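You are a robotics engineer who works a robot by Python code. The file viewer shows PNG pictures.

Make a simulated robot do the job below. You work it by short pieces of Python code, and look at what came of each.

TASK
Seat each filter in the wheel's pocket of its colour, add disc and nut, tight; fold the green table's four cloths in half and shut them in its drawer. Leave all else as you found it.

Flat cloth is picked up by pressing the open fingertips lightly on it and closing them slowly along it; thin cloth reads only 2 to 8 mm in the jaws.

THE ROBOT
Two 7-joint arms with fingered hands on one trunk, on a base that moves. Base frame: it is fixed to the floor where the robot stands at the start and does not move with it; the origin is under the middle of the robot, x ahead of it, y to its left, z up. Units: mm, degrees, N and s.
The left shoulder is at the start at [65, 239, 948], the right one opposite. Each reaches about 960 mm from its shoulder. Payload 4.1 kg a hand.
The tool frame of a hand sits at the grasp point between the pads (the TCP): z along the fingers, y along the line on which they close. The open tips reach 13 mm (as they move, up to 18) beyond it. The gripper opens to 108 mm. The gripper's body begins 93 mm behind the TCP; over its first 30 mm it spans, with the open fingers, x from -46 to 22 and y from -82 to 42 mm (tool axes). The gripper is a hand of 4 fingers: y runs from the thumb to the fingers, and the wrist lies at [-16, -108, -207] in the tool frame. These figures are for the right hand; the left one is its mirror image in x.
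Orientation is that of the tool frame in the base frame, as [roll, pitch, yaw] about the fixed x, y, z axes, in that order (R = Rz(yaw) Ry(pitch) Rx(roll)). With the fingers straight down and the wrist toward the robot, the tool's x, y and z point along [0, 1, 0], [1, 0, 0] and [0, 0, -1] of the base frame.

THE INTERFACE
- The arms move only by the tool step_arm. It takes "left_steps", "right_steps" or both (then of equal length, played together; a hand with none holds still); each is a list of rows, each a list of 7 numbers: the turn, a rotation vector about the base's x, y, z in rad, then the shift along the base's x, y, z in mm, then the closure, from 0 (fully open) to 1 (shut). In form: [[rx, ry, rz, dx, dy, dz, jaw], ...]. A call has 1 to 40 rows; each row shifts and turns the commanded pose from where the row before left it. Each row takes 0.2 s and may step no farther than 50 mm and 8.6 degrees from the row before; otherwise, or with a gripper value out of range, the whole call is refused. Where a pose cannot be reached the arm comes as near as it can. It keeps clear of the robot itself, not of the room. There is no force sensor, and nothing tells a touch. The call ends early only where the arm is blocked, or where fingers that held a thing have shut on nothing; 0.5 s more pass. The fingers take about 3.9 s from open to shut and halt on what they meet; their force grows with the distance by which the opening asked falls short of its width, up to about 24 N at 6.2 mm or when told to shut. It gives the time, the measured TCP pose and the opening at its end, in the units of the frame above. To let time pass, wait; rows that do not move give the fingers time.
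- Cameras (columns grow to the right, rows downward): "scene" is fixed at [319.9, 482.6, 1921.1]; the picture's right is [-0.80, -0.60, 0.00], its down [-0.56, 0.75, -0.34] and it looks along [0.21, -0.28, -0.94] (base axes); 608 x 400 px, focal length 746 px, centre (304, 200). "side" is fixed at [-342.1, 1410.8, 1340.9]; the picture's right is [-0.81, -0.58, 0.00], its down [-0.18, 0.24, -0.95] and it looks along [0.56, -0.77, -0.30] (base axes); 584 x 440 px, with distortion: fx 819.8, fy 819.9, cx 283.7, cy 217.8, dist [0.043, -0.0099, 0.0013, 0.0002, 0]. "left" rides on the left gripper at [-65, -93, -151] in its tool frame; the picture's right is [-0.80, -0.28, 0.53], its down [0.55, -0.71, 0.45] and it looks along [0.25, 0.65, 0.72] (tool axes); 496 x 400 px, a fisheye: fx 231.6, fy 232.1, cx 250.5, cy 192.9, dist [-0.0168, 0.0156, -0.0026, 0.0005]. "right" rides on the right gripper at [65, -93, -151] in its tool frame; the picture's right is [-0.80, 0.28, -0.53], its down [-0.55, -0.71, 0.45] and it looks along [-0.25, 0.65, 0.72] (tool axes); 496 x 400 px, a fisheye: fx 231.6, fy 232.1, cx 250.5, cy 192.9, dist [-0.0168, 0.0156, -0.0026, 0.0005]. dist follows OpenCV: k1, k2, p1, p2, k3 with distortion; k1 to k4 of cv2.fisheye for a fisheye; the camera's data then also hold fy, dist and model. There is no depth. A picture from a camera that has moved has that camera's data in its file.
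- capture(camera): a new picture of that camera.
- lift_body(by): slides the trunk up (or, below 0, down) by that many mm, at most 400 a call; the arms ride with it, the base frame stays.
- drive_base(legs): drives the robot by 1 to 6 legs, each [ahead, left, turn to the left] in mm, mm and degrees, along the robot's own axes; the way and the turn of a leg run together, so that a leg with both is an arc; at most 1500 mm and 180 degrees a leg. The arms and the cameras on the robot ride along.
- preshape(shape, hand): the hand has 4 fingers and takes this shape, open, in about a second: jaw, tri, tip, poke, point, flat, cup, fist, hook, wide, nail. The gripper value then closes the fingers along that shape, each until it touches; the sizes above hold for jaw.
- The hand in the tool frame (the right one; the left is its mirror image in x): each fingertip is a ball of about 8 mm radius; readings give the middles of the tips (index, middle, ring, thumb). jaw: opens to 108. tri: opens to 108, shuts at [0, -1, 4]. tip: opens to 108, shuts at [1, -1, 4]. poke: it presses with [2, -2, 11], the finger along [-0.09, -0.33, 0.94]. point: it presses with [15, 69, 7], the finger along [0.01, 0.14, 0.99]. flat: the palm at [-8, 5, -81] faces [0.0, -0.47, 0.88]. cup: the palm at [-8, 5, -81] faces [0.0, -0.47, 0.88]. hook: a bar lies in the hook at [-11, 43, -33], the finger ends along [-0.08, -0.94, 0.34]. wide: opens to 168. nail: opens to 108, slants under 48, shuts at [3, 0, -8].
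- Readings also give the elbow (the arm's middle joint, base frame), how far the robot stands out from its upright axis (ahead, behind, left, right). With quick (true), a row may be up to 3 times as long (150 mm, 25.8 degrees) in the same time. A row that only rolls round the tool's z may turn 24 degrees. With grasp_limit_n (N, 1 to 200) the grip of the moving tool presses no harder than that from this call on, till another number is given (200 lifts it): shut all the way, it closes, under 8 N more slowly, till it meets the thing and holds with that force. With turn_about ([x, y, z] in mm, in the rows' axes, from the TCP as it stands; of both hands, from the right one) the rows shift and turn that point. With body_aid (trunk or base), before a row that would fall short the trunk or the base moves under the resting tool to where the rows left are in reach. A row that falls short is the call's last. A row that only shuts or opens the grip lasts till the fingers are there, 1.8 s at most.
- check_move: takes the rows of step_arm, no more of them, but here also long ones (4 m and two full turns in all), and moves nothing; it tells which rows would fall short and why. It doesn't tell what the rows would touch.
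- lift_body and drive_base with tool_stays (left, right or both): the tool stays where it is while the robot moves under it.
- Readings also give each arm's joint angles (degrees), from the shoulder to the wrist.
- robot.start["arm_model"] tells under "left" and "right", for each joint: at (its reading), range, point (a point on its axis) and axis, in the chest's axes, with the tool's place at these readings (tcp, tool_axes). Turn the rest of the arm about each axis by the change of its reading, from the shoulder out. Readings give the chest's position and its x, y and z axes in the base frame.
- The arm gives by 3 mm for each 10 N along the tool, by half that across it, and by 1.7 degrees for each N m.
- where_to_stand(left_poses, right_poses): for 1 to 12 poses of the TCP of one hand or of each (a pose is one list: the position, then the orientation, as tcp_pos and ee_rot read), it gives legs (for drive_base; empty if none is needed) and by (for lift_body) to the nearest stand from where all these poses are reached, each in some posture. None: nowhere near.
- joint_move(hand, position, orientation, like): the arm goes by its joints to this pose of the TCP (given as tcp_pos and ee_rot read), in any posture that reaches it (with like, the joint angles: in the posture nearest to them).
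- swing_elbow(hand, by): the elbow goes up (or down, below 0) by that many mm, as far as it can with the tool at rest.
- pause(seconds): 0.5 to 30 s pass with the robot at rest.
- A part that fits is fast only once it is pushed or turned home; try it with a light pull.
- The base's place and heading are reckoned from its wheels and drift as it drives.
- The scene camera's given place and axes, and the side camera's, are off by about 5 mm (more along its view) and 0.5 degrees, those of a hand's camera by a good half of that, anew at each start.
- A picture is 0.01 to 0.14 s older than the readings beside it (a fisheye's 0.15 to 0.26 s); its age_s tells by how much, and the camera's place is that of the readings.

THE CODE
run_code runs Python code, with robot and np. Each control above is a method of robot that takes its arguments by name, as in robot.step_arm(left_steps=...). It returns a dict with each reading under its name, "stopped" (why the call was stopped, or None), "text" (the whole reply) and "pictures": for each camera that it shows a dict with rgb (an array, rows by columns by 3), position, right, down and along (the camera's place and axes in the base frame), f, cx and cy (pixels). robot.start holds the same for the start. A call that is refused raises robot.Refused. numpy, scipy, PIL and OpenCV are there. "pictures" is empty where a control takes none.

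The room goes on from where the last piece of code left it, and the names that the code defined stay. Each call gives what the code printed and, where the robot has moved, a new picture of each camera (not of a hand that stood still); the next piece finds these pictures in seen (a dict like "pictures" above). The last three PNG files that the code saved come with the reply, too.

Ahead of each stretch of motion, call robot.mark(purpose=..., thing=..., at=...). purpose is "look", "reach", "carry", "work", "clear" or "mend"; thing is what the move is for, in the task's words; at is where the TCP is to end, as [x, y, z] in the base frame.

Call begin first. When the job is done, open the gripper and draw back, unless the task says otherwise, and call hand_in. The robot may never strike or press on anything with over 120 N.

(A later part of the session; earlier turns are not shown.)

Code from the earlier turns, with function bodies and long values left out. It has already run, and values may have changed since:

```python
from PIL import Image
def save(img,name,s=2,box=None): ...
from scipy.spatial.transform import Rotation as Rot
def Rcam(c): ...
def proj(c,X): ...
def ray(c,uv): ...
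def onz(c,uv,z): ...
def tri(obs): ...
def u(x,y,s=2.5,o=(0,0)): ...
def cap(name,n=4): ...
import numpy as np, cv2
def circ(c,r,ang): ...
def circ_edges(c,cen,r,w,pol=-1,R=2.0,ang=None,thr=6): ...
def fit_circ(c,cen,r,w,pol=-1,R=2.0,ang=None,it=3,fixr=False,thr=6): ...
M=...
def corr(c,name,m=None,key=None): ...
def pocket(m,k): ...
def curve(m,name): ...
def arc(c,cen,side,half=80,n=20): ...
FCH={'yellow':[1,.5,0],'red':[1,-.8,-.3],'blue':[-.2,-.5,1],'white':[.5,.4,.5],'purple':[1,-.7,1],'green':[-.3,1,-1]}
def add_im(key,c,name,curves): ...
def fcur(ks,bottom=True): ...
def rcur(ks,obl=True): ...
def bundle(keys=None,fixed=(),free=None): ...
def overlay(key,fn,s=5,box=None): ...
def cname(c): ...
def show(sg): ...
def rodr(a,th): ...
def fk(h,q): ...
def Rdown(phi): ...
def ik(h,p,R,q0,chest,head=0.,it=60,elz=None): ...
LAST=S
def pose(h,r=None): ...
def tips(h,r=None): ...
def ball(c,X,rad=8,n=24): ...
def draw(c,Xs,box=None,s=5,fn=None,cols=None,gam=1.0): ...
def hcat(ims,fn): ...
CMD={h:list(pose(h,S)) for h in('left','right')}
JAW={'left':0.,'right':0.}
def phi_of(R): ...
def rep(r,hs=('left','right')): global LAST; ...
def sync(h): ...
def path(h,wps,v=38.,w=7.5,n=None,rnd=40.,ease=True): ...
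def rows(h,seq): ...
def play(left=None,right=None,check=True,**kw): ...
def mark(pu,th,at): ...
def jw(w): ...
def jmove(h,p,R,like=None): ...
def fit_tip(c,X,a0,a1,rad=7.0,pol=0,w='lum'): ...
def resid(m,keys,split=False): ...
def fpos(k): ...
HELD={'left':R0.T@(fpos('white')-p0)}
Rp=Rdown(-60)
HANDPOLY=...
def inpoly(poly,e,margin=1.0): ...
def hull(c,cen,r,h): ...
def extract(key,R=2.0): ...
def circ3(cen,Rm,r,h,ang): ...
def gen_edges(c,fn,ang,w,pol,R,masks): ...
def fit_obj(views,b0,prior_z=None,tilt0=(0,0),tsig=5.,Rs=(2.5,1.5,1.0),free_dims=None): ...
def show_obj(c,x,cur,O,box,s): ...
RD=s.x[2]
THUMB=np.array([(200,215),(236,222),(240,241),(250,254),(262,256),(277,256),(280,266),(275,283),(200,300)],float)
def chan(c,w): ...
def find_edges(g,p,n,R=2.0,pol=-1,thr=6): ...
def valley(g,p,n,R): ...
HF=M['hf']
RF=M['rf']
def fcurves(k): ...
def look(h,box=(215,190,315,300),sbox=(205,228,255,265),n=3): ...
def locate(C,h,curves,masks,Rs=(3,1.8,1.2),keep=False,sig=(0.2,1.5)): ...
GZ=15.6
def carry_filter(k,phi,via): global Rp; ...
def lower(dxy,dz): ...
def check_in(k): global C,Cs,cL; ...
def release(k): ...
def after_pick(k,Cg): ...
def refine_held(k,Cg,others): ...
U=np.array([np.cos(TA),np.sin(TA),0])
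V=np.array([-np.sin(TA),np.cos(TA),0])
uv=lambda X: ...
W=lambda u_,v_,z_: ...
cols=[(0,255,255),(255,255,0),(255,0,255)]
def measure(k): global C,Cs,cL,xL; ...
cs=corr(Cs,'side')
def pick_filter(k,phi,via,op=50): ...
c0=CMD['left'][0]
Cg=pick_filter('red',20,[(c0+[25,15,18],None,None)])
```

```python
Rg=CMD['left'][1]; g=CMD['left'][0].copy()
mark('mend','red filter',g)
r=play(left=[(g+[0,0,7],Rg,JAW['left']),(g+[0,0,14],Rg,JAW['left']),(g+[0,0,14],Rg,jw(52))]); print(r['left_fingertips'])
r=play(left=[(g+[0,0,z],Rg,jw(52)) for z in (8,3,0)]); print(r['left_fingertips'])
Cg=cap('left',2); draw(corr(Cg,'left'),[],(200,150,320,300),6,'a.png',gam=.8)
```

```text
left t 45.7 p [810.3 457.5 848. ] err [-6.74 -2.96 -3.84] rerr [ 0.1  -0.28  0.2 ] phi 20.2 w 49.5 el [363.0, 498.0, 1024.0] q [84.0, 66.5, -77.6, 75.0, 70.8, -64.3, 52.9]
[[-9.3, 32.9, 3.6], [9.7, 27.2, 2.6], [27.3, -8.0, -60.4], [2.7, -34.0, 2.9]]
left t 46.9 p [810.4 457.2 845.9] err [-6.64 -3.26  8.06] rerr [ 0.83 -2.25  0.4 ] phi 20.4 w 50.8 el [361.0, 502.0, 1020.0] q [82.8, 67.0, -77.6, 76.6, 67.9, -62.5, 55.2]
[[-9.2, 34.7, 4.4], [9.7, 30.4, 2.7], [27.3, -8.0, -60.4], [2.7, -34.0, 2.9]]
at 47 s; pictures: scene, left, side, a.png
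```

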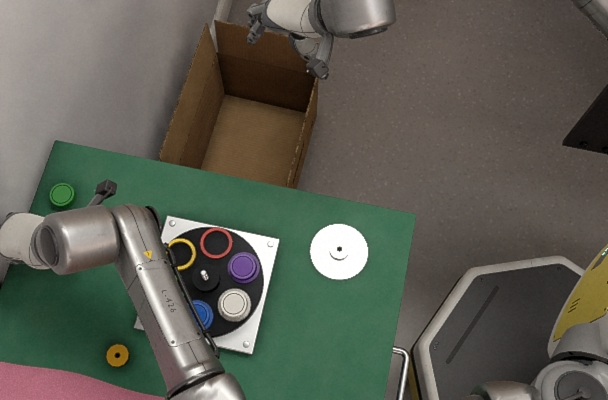

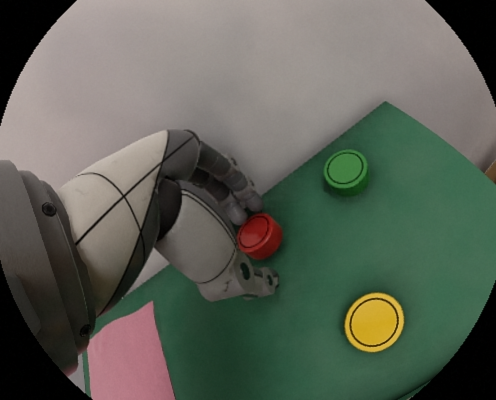

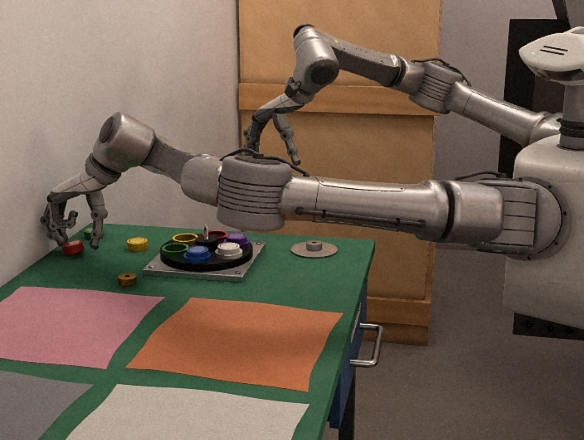

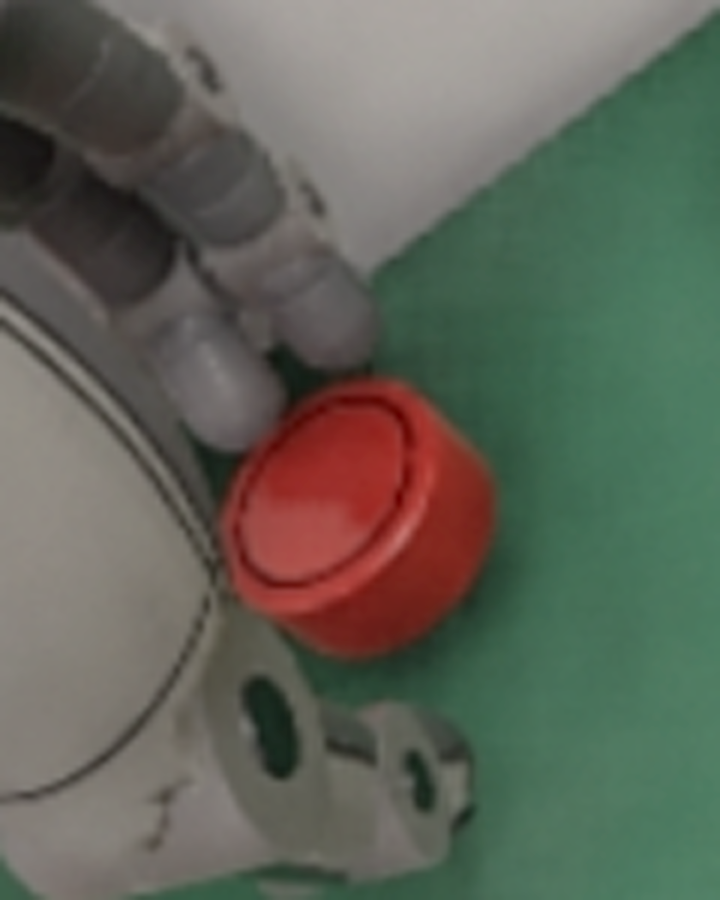

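```python
print(LAST['text'])
p=pose('left')[0]; b_=p-1.0*U
mark('mend','red filter',b_-14*U+[0,0,24])
r=play(left=[(b_+[0,0,-3],Rg,JAW['left']),(b_+[0,0,0],Rg,JAW['left']),(b_+[0,0,3],Rg,JAW['left']),(b_+[0,0,7],Rg,JAW['left']),(b_-4*U+[0,0,14],Rg,JAW['left']),(b_-14*U+[0,0,24],Rg,JAW['left'])]); print(r['text'])
Cg=cap('left',3); Cs=cap('side',4); Cc=cap('scene',3)
cs=corr(Cs,'side'); p,R=pose('left')
draw(cs,[p+np.array([[x_,y_,z_] for z_ in np.arange(-120,15,4)])@R.T for x_,y_ in [(10,50),(10,60),(10,70)]],(25,140,125,275),8,'c.png',cols=cols,gam=.7)
draw(corr(Cg,'left'),[],(160,110,320,300),6,'a.png',gam=.8)
```

```text
t: 46.9
left_tcp_pos: [810.4, 457.2, 845.9]
left_ee_rot: [177.6, 0.0, 110.4]
left_gripper_width: 50.8
left_shape: tri
left_fingertips: [[-9.2, 34.7, 4.4], [9.7, 30.4, 2.7], [27.3, -8.0, -60.4], [2.7, -34.0, 2.9]]
left_joint angles: [82.8, 67.0, -77.6, 76.6, 67.9, -62.5, 55.2]
left_elbow: [361.0, 502.0, 1020.0]
right_tcp_pos: [687.3, 17.5, 935.5]
right_ee_rot: [180.0, 0.0, 90.1]
right_gripper_width: 107.8
right_shape: jaw
right_fingertips: [[8.8, 61.2, 3.6], [-10.2, 62.1, 4.6], [-28.3, 62.3, -0.6], [-6.6, -61.5, 2.9]]
right_joint angles: [98.9, 35.1, -60.5, 75.1, -113.1, 89.7, -121.8]
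right_elbow: [457.0, -298.0, 1068.0]
left joints allow a turn about the tool's z of: [60.0, -70.0]
trunk travel left (down, up): [-454.0, 486.0]
robot x, y, heading: [-1.5, -0.5, -0.0]
stands out: [870.0, 290.0, 580.0, 380.0]
chest position: [-0.7, -0.6, 946.6]
chest axes: [[1.0, 0.0002, 0.001], [-0.0002, 1.0, 0.0008], [-0.001, -0.0008, 1.0]]
left t 48.6 p [796.4 450.9 869.6] err [-0.29 -0.22 -0.3 ] rerr [ 0.03 -0.09 -0.1 ] phi 19.9 w 55.4 el [352.0, 507.0, 1035.0] q [85.1, 69.0, -76.0, 79.6, 71.0, -67.3, 54.0]
t: 48.6
left_tcp_pos: [796.4, 450.9, 869.6]
left_ee_rot: [179.9, 0.0, 109.9]
left_gripper_width: 55.4
left_shape: tri
left_fingertips: [[-9.2, 34.7, 4.4], [9.0, 37.7, 3.8], [27.3, -8.0, -60.4], [2.7, -34.0, 2.9]]
left_joint angles: [85.1, 69.0, -76.0, 79.6, 71.0, -67.3, 54.0]
left_elbow: [352.0, 507.0, 1035.0]
right_tcp_pos: [690.0, 18.8, 934.0]
right_ee_rot: [-179.8, 0.1, 90.0]
right_gripper_width: 107.8
right_shape: jaw
right_fingertips: [[8.8, 61.2, 3.6], [-10.2, 62.1, 4.6], [-28.3, 62.3, -0.6], [-6.6, -61.5, 2.9]]
right_joint angles: [99.1, 35.4, -60.3, 75.7, -113.0, 90.0, -121.4]
right_elbow: [457.0, -299.0, 1069.0]
left joints allow a turn about the tool's z of: [70.0, -80.0]
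trunk travel left (down, up): [-454.0, 486.0]
robot x, y, heading: [-1.2, -0.4, -0.0]
stands out: [860.0, 290.0, 580.0, 370.0]
chest position: [4.8, 1.5, 946.5]
chest axes: [[1.0, -0.0003, -0.0049], [0.0003, 1.0, -0.0015], [0.0049, 0.0015, 1.0]]
at 49 s; pictures: scene, left, side, c.png, a.png
```

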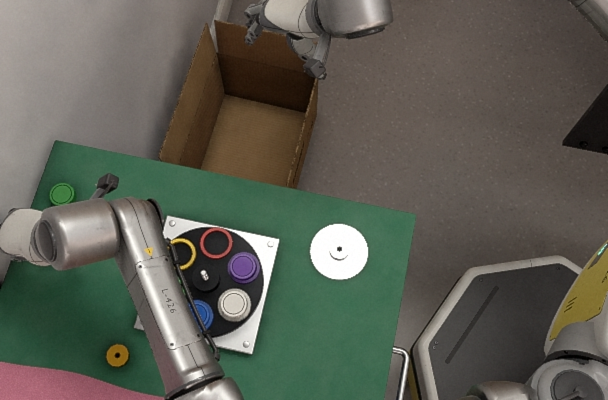

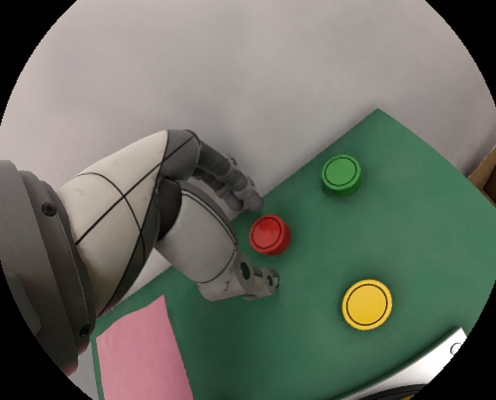

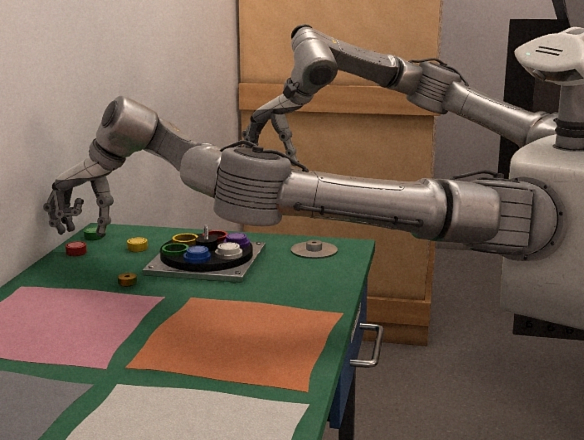

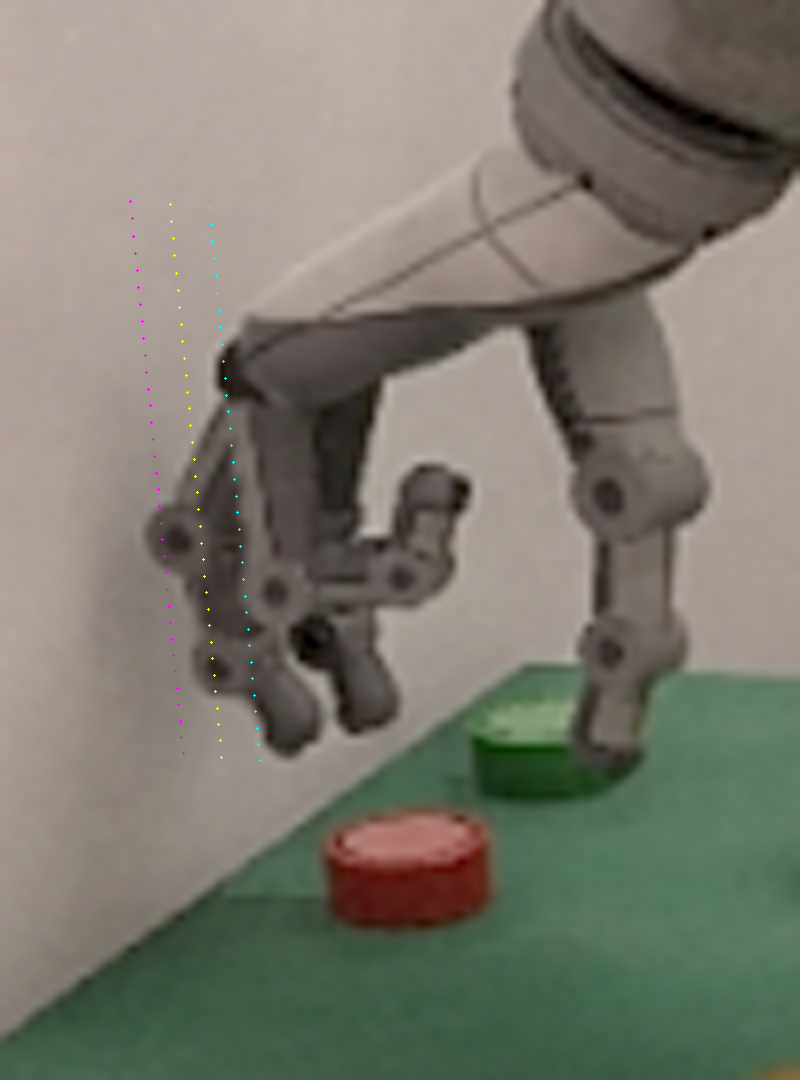

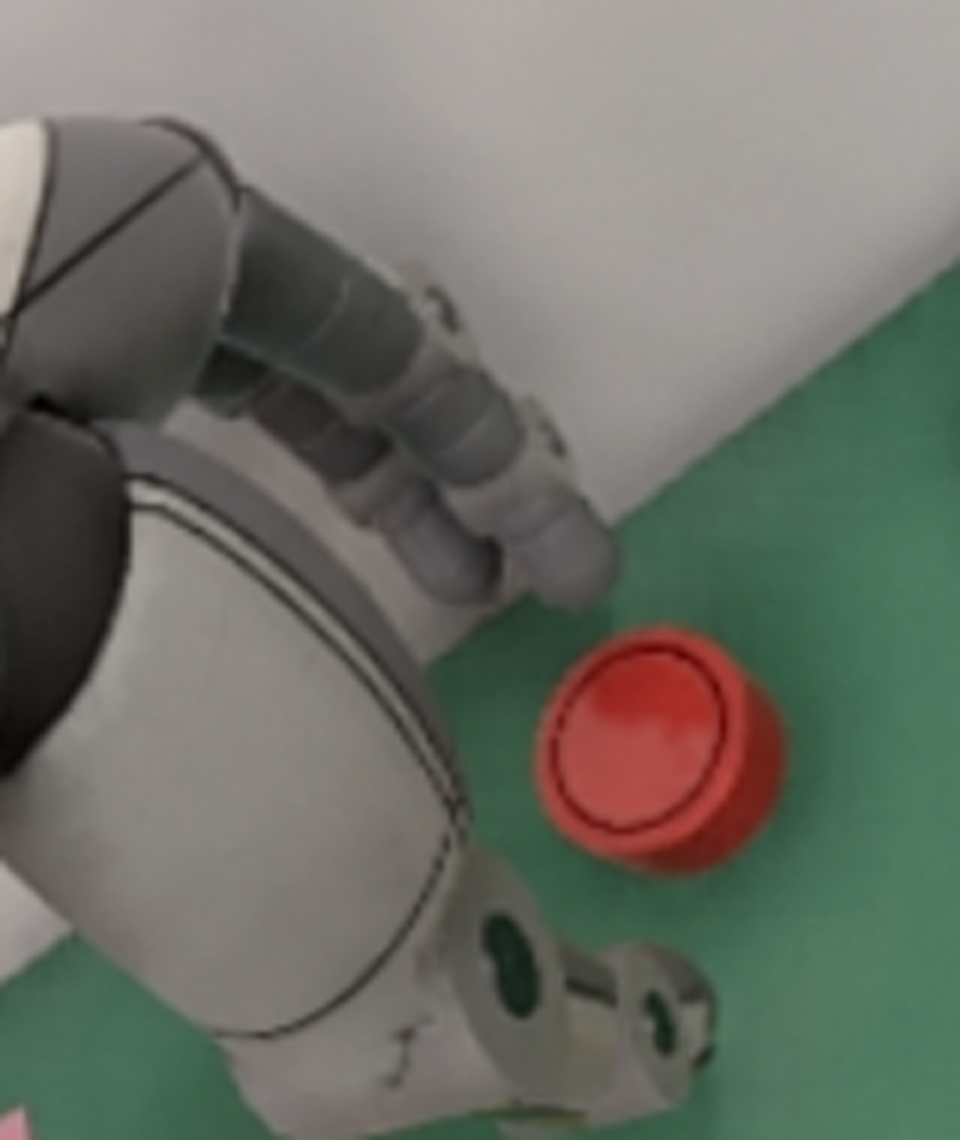

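```python
cg=locate(Cg,'left',fcur(['green','yellow']),[HANDPOLY])
fc=[(RD,HF,'all','max','v'),(RF,HF,'near','max',-1),(RF,HF,'far',FCH['red'],-1),(RF,0,'near',FCH['red'],-1)]
b0=onz(cg,(267.5,232.5),M['zt']+HF)[0]-[0,0,HF]
x,s_,m_,O=fit_obj([(cg,[],fc)],b0,(M['zt'],.1)); print(x[:3]-fpos('red'),x[3:],m_,uv(x[:3]))
M['redx'],M['redy']=x[:2]
def pick_filter(k,phi,via,op=50,top=50):
    Rg=Rdown(phi); g=fpos(k)+[0,0,GZ]-0.9*Rg[:,1]
    seq=path('left',via+[(g+[0,0,top],Rg,jw(op)),(g+[0,0,22],Rg,jw(op))],rnd=25 if top>40 else 10)
    seq=seq+[(g+[0,0,z],Rg,jw(op)) for z in (12,4,0)]
    r=play(left=seq)
    if np.linalg.norm(pose('left')[0]-g)>2: raise RuntimeError('not down')
    r=play(left=[(g,Rg,jw(26))],grasp_limit_n=12); print(r['left_fingertips'])
    return cap('left',3)
c0=CMD['left'][0]; mark('mend','red filter',fpos('red')+[0,0,GZ])
Cg=pick_filter('red',-36,[(c0+6*U+[0,0,0],Rdown(-22),jw(50))],top=27)
after_pick('red',Cg); print(refine_held('red',Cg,['yellow']))
```

```text
l18 n 97 res 0.14 rot [-0.04 -0.04  0.03] shift [ 0.86 -1.02 -1.85]
[-2.12 -3.74  0.02] [-0.31  0.4 ] 0.19347147074215648 [930.98  87.3  822.26]
left t 52.2 p [814.2 456.5 838.4] err [-0.84 -1.06  0.56] rerr [ 0.14  0.02 -0.1 ] phi -36.1 w 51.5 el [397.0, 463.0, 1006.0] q [81.5, 58.3, -59.7, 45.9, 104.8, -70.2, -33.3]
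left t 53.7 p [814.6 456.8 837.9] err [-0.44 -0.76  0.06] rerr [ 0.14  0.02 -0.1 ] phi -36.1 w 32.1 el [398.0, 463.0, 1006.0] q [81.5, 58.1, -59.7, 45.6, 104.8, -70.3, -33.5]
[[-9.9, 22.5, 3.6], [9.3, 22.8, 4.1], [27.3, -7.7, -66.0], [1.4, -24.0, 3.5]]
shift on table [1.57 0.13 0.01] [-0.35  0.43] 0.21 in tool [ 1.88  2.02 15.65]
l19 n 58 res 0.22 rot [-0.12 -0.02 -0.01] shift [-0.23 -0.77  0.09]
shift [ 1.52 -1.04  0.01] in tool [ 1.93  2.13 15.8 ]
free [-0.23 -2.9   9.08] 0.11142553770815244
[ 1.93  2.13 15.8 ]
at 54 s; pictures: scene, left, side, a.png
```

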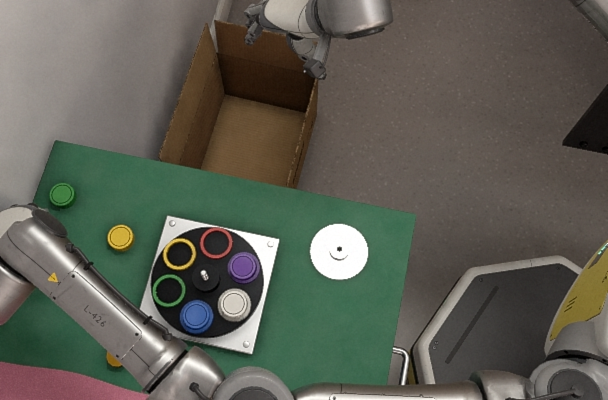

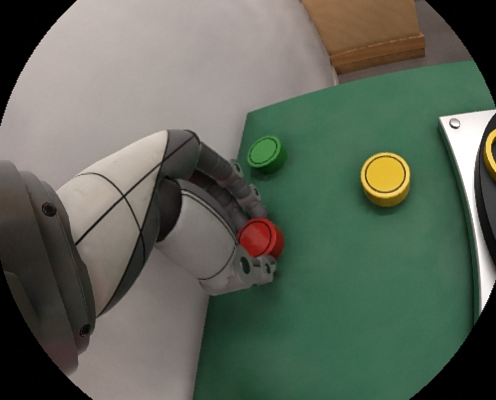

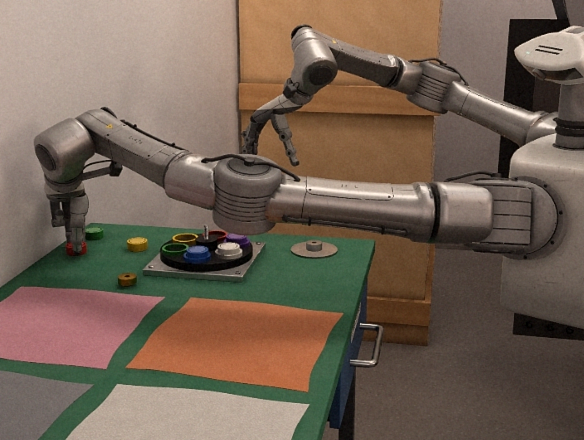

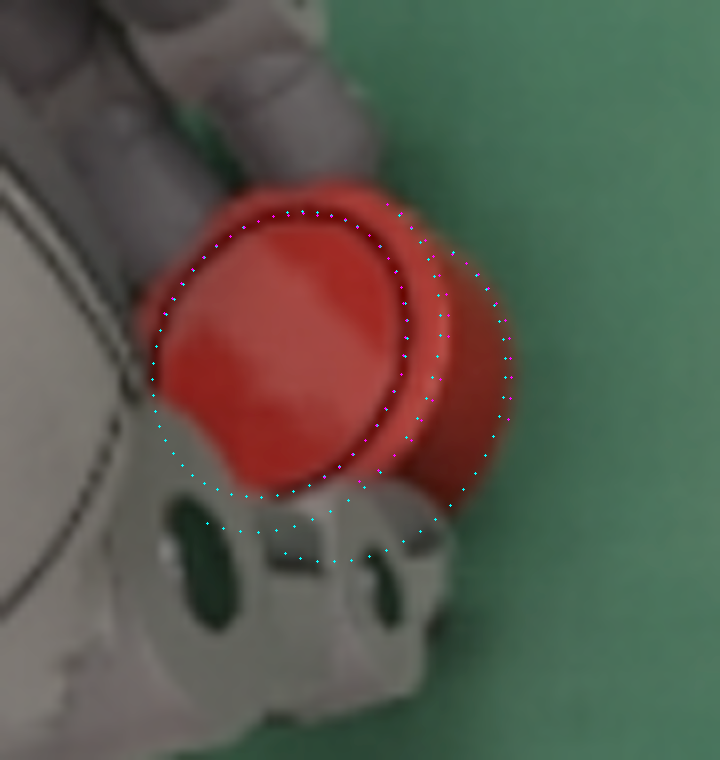

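```python
HELD['left']=np.array([1.7,1.8,15.3])
c0=CMD['left'][0]
carry_filter('red',-36,[(c0-12*U+[0,0,40],None,None),((660,320,905),None,None)])
rel=measure('red')
```

```text
left t 57.0 p [606.9 298.1 874.3] err [-0.4  -0.02 -0.39] rerr [ 0.14  0.02 -0.1 ] phi -36.1 w 31.2 el [246.9, 574.0, 1053.0] q [79.4, 87.5, -64.6, 120.7, 94.2, -56.3, 19.0]
l20 n 127 res 0.15 rot [ 0.07 -0.03  0.04] shift [-1.7  -1.35  0.46]
free [-2.96  0.33  6.55] [ 1.66 -0.23] 0.17 ray [-0.71  0.01  1.  ]
rel [-2.71  0.33  6.2 ] side near top/bottom [215.59 226.37] [215.82 233.95]
rel [-2.    0.32  5.2 ] side near top/bottom [215.31 226.82] [215.55 234.39]
rel [-1.29  0.31  4.2 ] side near top/bottom [215.03 227.26] [215.27 234.83]
at 57 s; pictures: scene, left, side, b.png, a.png
```

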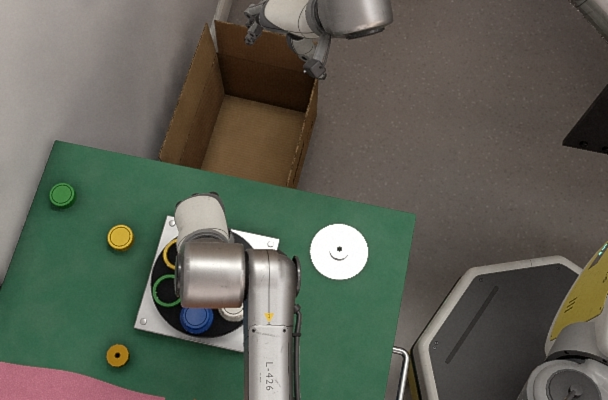

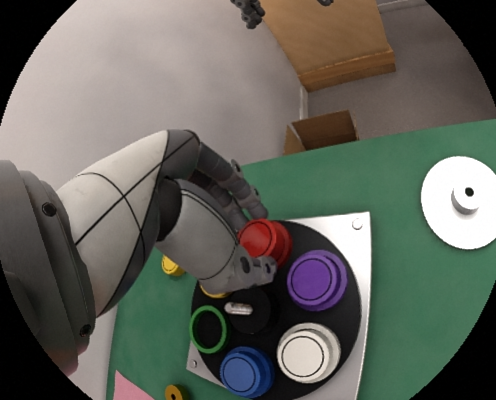

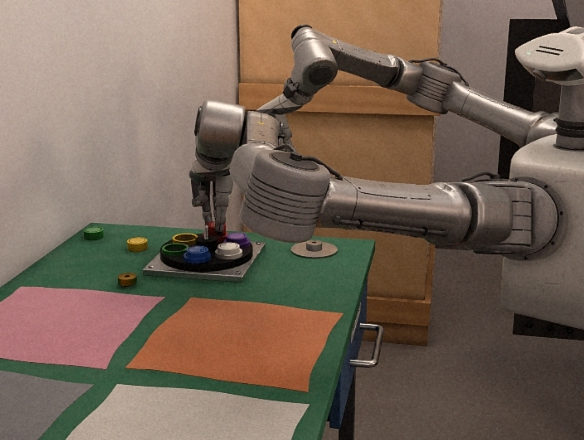

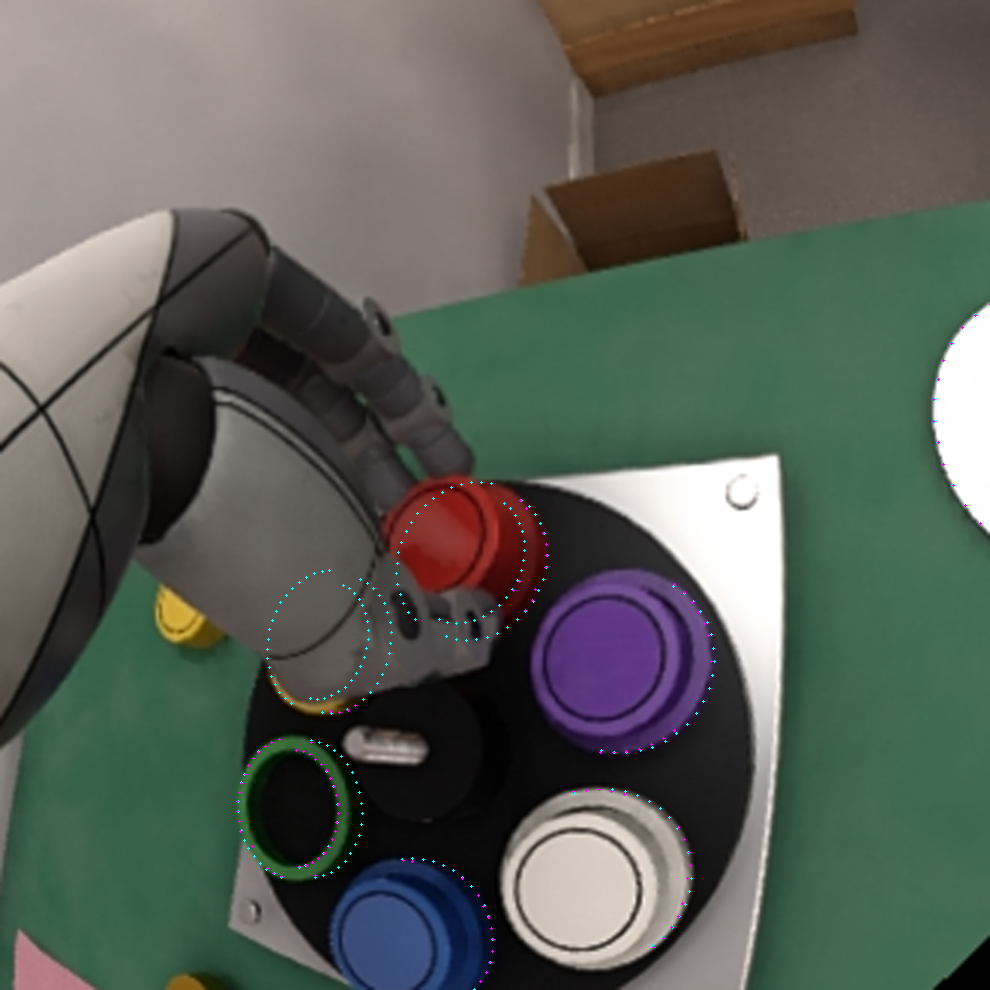

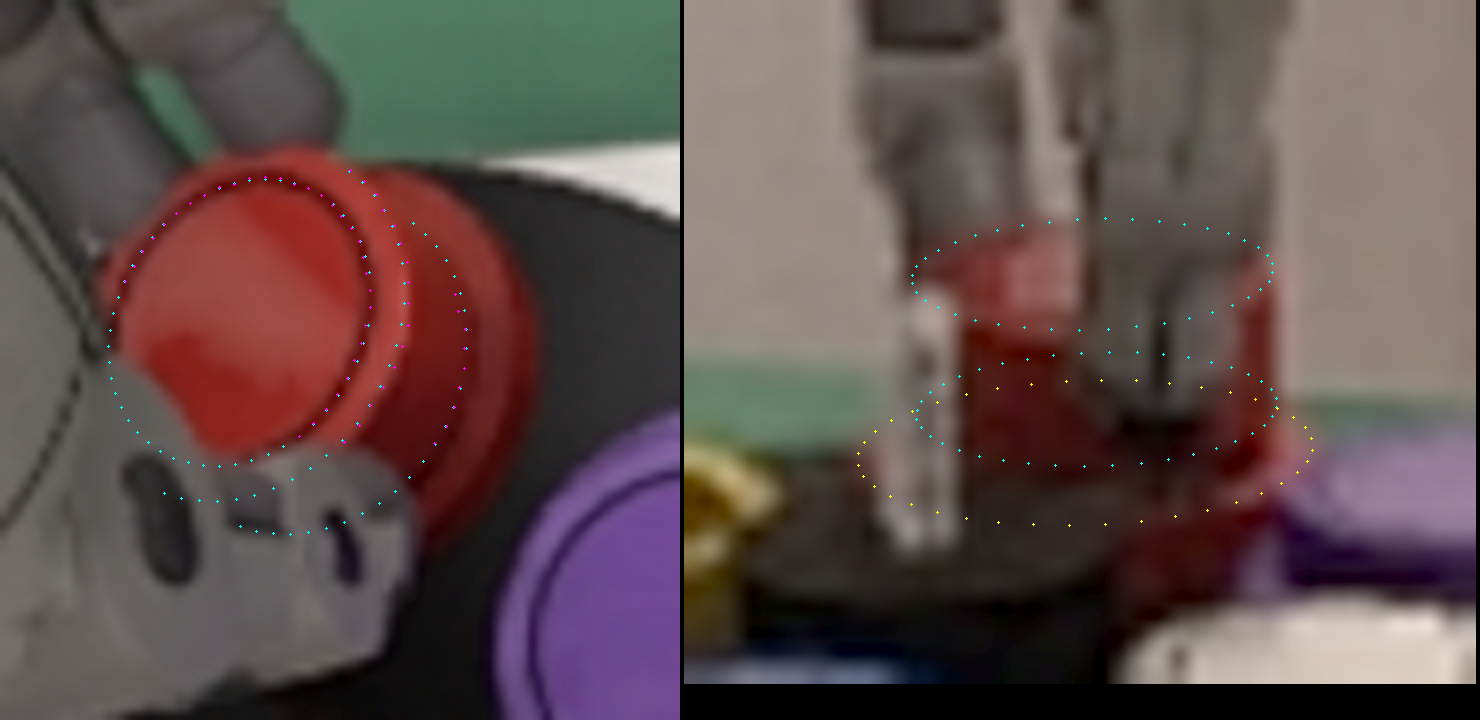

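```python
lower((1.9,-0.3),8.4); check_in('red')
```

```text
left t 58.3 p [609.2 297.  866.1] err [-0.   -0.82 -0.19] rerr [ 0.14  0.02 -0.1 ] phi -36.1 w 31.2 el [249.0, 574.0, 1050.0] q [78.6, 87.1, -64.9, 120.8, 93.1, -55.5, 19.3]
moved [ 2.3 -1.1 -8.2] [[-9.0, 20.6, 4.1], [9.2, 21.6, 4.0], [26.6, -4.3, -70.8], [1.9, -24.9, 2.5]]
l21 n 125 res 0.12 rot [ 0.04 -0.04  0.05] shift [-0.96 -0.53  0.38]
kin z -3.092092443073966
rel [ 0.07 -0.41 -2.09] tilt [0.43 0.27] 0.17
rel [ 0.91 -0.54 -3.09] tilt [ 0.28 -0.23] 0.16
rel [ 1.75 -0.67 -4.09] tilt [ 0.13 -0.72] 0.17
at 58 s; pictures: scene, left, side, a.png
```

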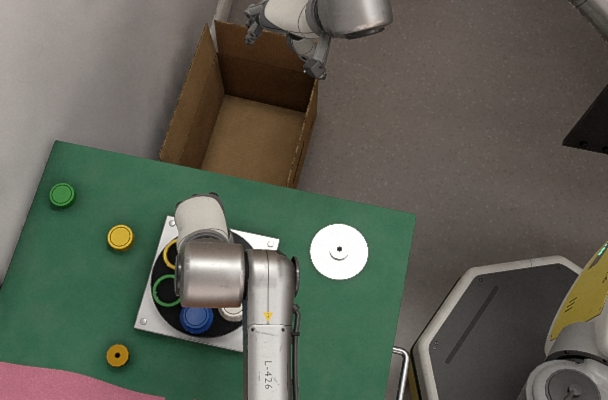

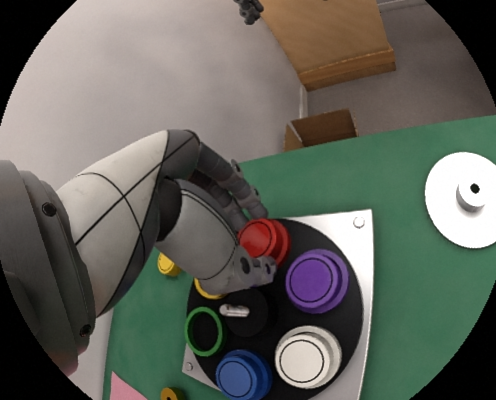

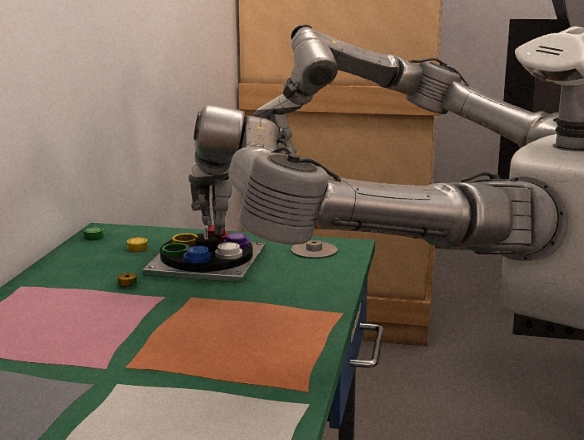

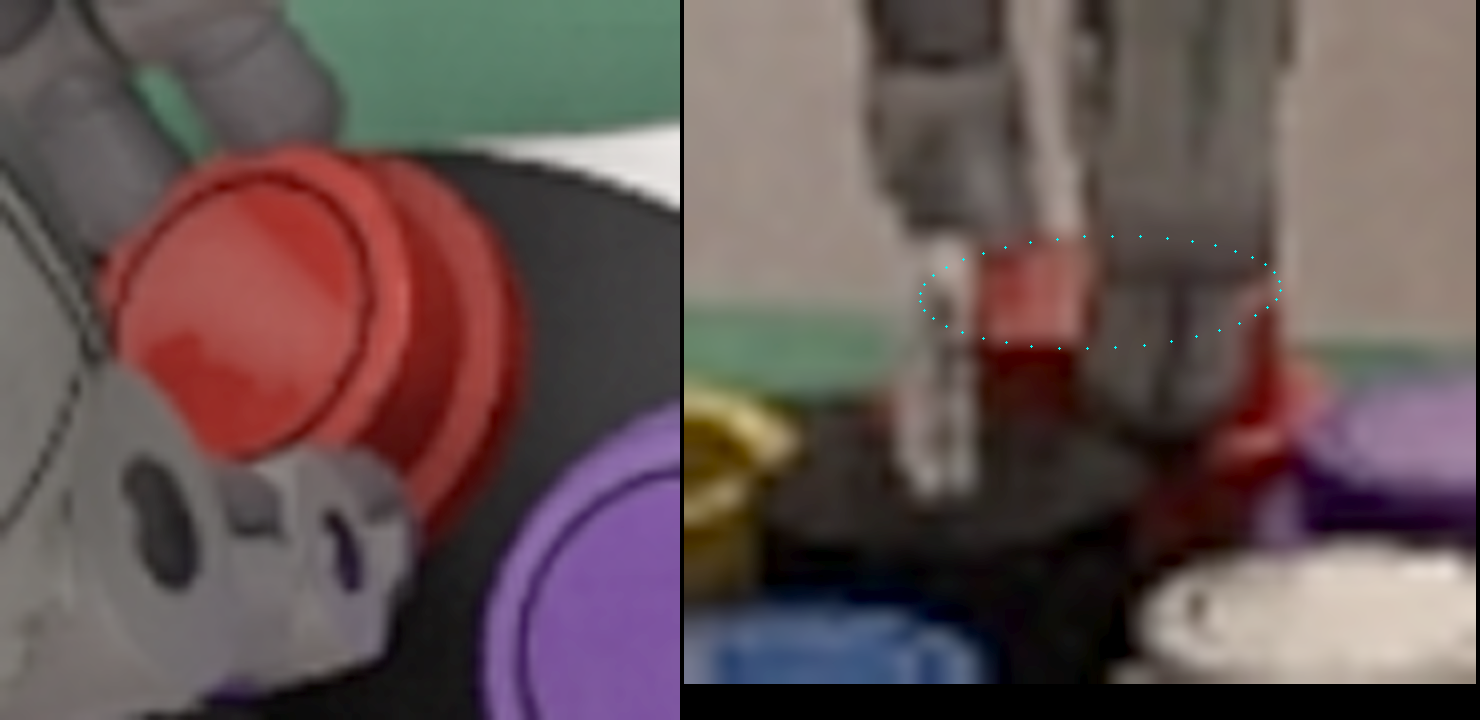

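```python
cs=corr(Cs,'side'); p,R=pose('left')
az=np.arctan2(*(p-cs['position'])[[1,0]])+np.pi/2; L=np.array([np.cos(az),np.sin(az),0]); print(np.degrees(az)-phi_of(R))
draw(cs,[p+d*L+np.outer(np.arange(-10,260,5),[0,0,1]) for d in (40,50,60)],(175,95,255,245),8,'c.png',cols=cols,gam=.7)
for ph in (-36,-42,-48):
    print(ph,ik('left',fpos('green')+[0,0,15],Rdown(ph),LAST['left_joint angles'],np.array(LAST['chest position'])))
```

```text
76.66798635805424
-36 (array([ 83.68,  43.04, -47.11,  31.28,  89.83, -73.27, -33.75]), np.float64(2.6635171157735615e-12), array([447.26, 377.9 , 994.29]), np.float64(29.283019067852262))
-42 (array([ 88.47,  37.83, -44.83,  16.01,  90.75, -77.07, -48.1 ]), np.float64(9.153021110574679), array([ 459.08,  337.8 , 1015.47]), np.float64(14.009603357803606))
-48 (array([ 87.68,  38.44, -42.48,  17.67,  90.78, -80.37, -52.78]), np.float64(20.136207126321057), array([ 457.67,  343.7 , 1012.68]), np.float64(15.667596876451817))
at 58 s; pictures: c.png
```

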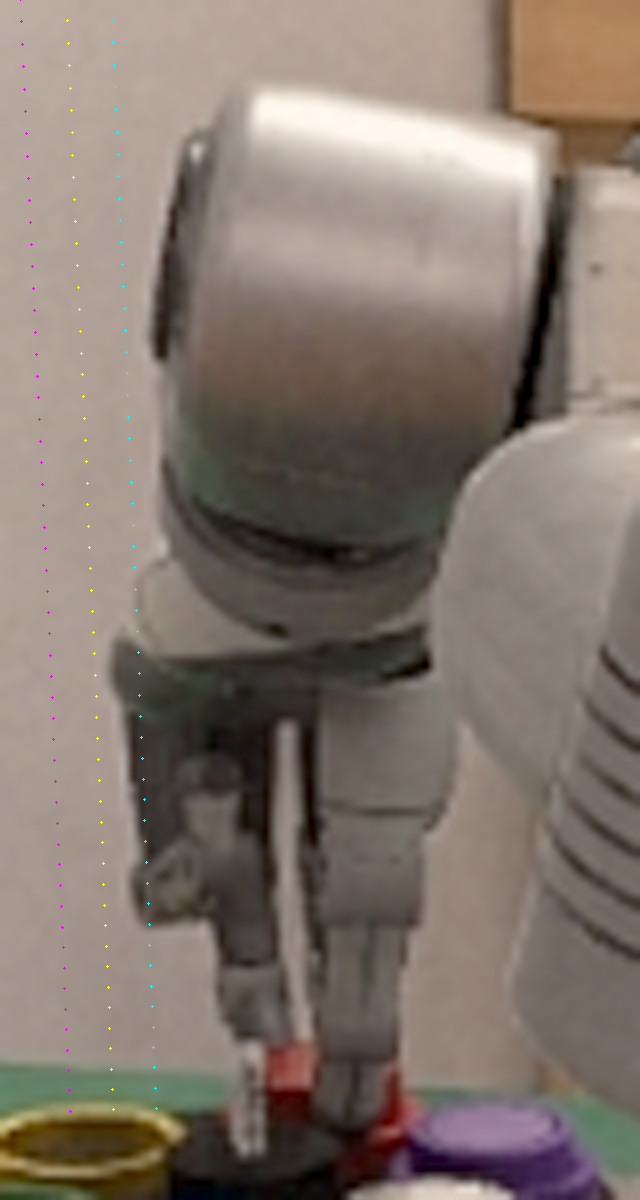

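```python
release('red')
_Rdown=Rdown; TILT=Rot.from_rotvec(-np.radians(4)*V).as_matrix()
def Rdown(phi): return TILT@_Rdown(phi)
GZ=15.1
c0=CMD['left'][0]; mark('reach','green filter',fpos('green')+[0,0,GZ])
Cg=pick_filter('green',-36,[(c0+[30,10,15],None,None)],op=50)
p0,R0=pose('left'); cg=corr(Cg,'left'); fc=[(RD,HF,'all','max','v'),(RF,HF,'near','max',-1)]
x,s_,m_,O=fit_obj([(cg,[THUMB],fc)],fpos('green'),(M['zt'],.1)); print(x[:3]-fpos('green'),x[3:],m_,R0.T@(x[:3]-p0))
Image.fromarray(show_obj(cg,x,fc,O,(220,195,310,290),8)).save('a.png')
```

```text
left t 60.2 p [609.  297.5 891.7] err [-0.2  -0.32  0.41] rerr [ 0.14  0.02 -0.1 ] phi -36.1 w 45.1 el [248.0, 571.0, 1061.0] q [82.2, 87.4, -65.1, 119.4, 96.3, -57.7, 18.3]
left t 63.5 p [856.3 376.7 837.5] err [-0.22 -0.38  0.19] rerr [-0.09  0.32  0.05] phi -36.0 w 49.5 el [420.0, 429.0, 1003.0] q [83.6, 52.4, -62.8, 48.6, 100.2, -63.3, -25.8]
left t 64.8 p [856.4 376.5 837.1] err [-0.12 -0.58 -0.21] rerr [-0.03  0.4   0.06] phi -36.0 w 33.7 el [420.0, 429.0, 1003.0] q [83.6, 52.4, -62.8, 48.6, 100.2, -63.3, -25.8]
[[-10.3, 21.9, 4.3], [9.4, 23.9, 4.2], [27.5, -7.4, -65.4], [1.1, -23.8, 1.8]]
[2.57 0.33 0.  ] [ 0.85 -0.82] 0.16384805244094142 [ 1.48  2.1  15.03]
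at 65 s; pictures: scene, left, side, a.png
```

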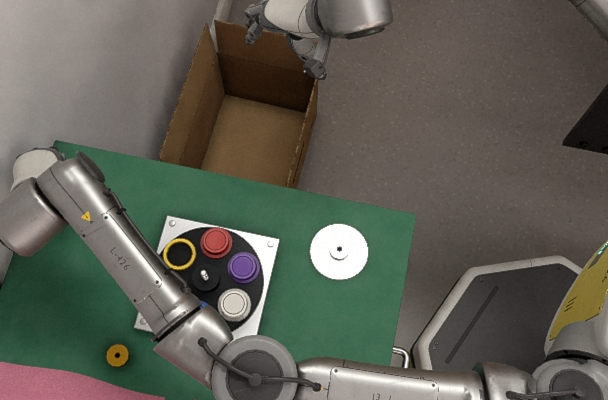

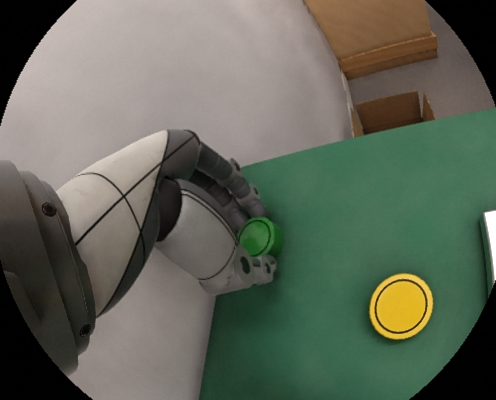

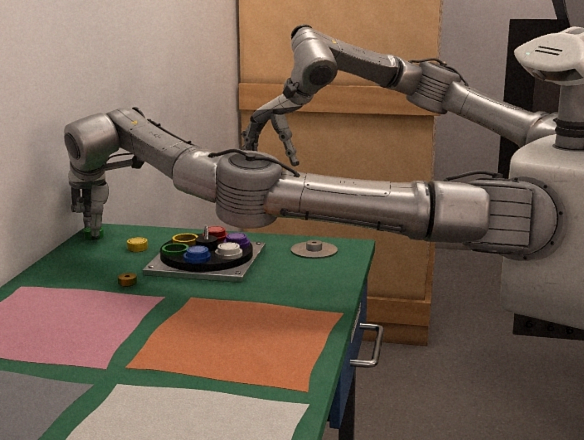

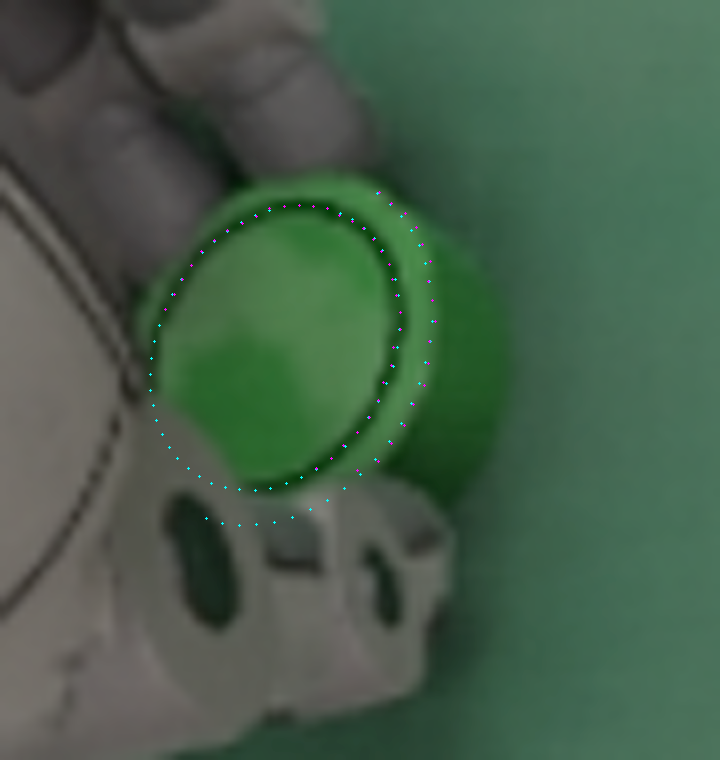

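```python
HELD['left']=R0.T@(x[:3]-p0+[-1.4,0,0]); HELD['left'][2]=14.75
c0=CMD['left'][0]
carry_filter('green',-36,[(c0-12*U+[0,0,40],None,None),((690,392,903),None,None)])
print(Rp@HELD['left'])
rel=measure('green')
```

```text
left t 68.1 p [618.  395.5 873.4] err [ 0.06 -0.71 -0.63] rerr [-0.09  0.32  0.05] phi -36.0 w 31.0 el [204.0, 590.0, 1056.0] q [75.0, 94.3, -63.4, 113.4, 101.0, -53.2, 1.8]
[  2.11   0.38 -14.64]
l22 n 101 res 0.2 rot [-0.03 -0.13  0.02] shift [-1.11 -0.44  0.47]
free [-3.14  0.23  8.5 ] [2.23 0.17] 0.18 ray [-0.8  -0.01  1.  ]
rel [-1.21  0.26  6.09] side near top/bottom [175.   239.53] [175.37 247.44]
rel [-0.41  0.28  5.09] side near top/bottom [174.68 239.99] [175.05 247.89]
rel [0.4  0.29 4.09] side near top/bottom [174.36 240.44] [174.73 248.34]
at 68 s; pictures: scene, left, side, b.png, a.png
```

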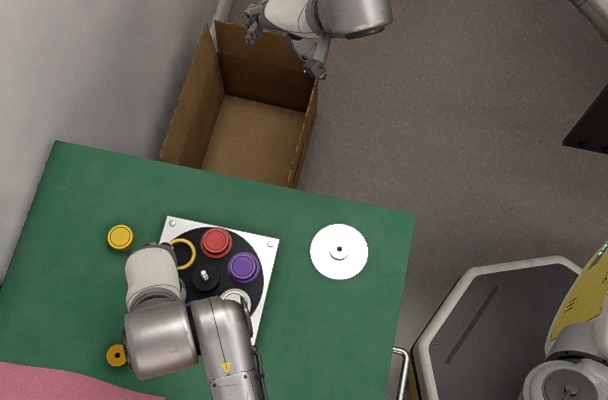

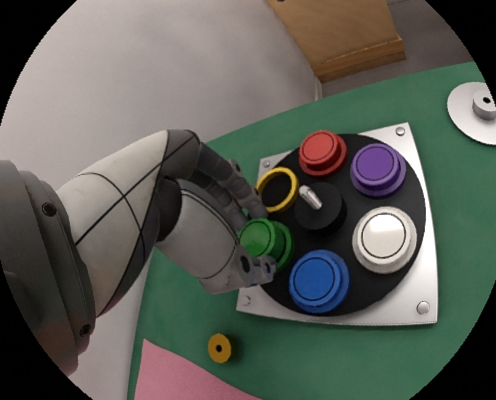

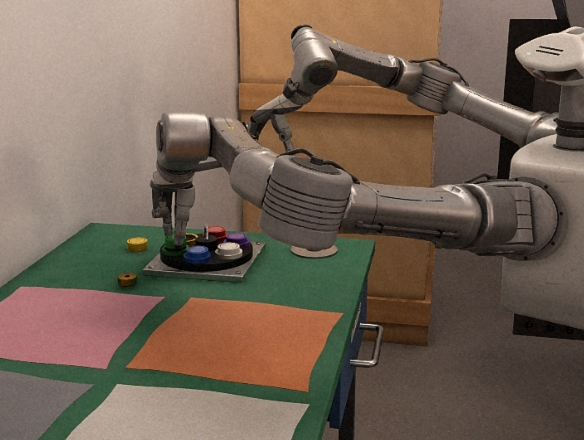

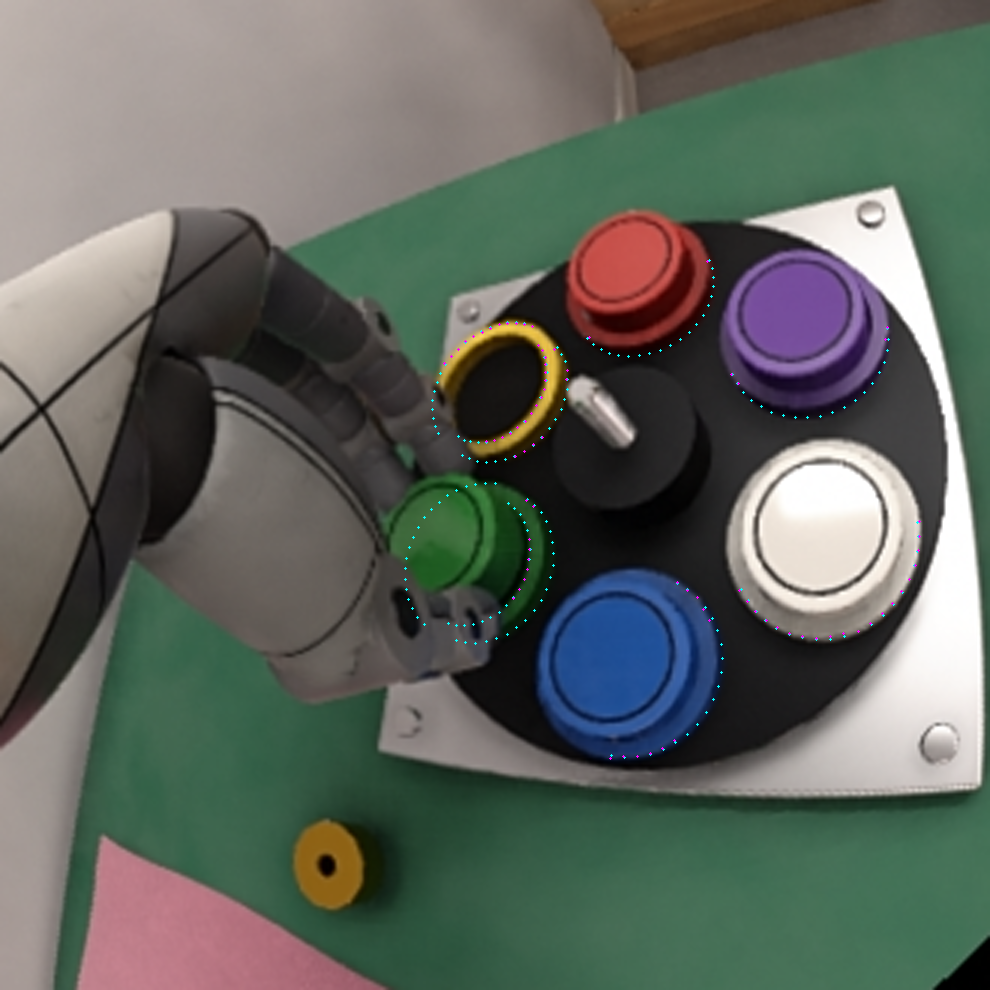

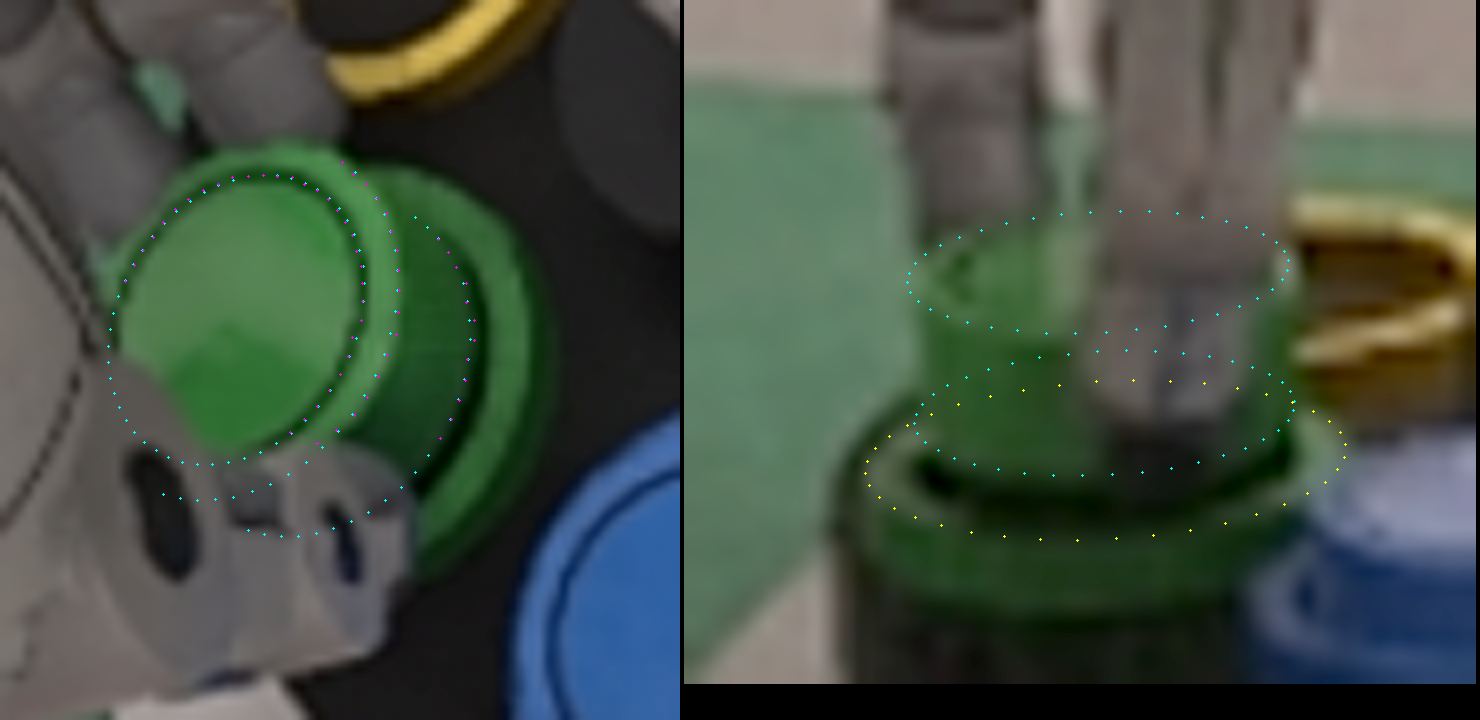

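```python
lower((0.5,0.0),7.6); check_in('green')
```

```text
left t 70.1 p [618.6 395.9 866. ] err [ 0.16 -0.31 -0.43] rerr [-0.09  0.32  0.05] phi -36.0 w 31.7 el [204.0, 590.0, 1054.0] q [74.2, 94.2, -63.7, 113.6, 100.4, -52.3, 1.9]
moved [ 0.6  0.4 -7.4] [[-9.2, 23.0, 4.4], [9.5, 23.1, 4.8], [26.5, -5.8, -71.0], [2.0, -24.3, 3.2]]
l23 n 96 res 0.18 rot [-0.02 -0.12  0.03] shift [-0.76 -0.53 -0.02]
kin z -2.5443196000431954
rel [ 0.    0.15 -1.54] tilt [ 1.85 -0.6 ] 0.2
rel [ 0.94  0.02 -2.54] tilt [ 1.62 -1.09] 0.2
rel [ 1.87 -0.12 -3.54] tilt [ 1.39 -1.58] 0.2
at 70 s; pictures: scene, left, side, a.png
```

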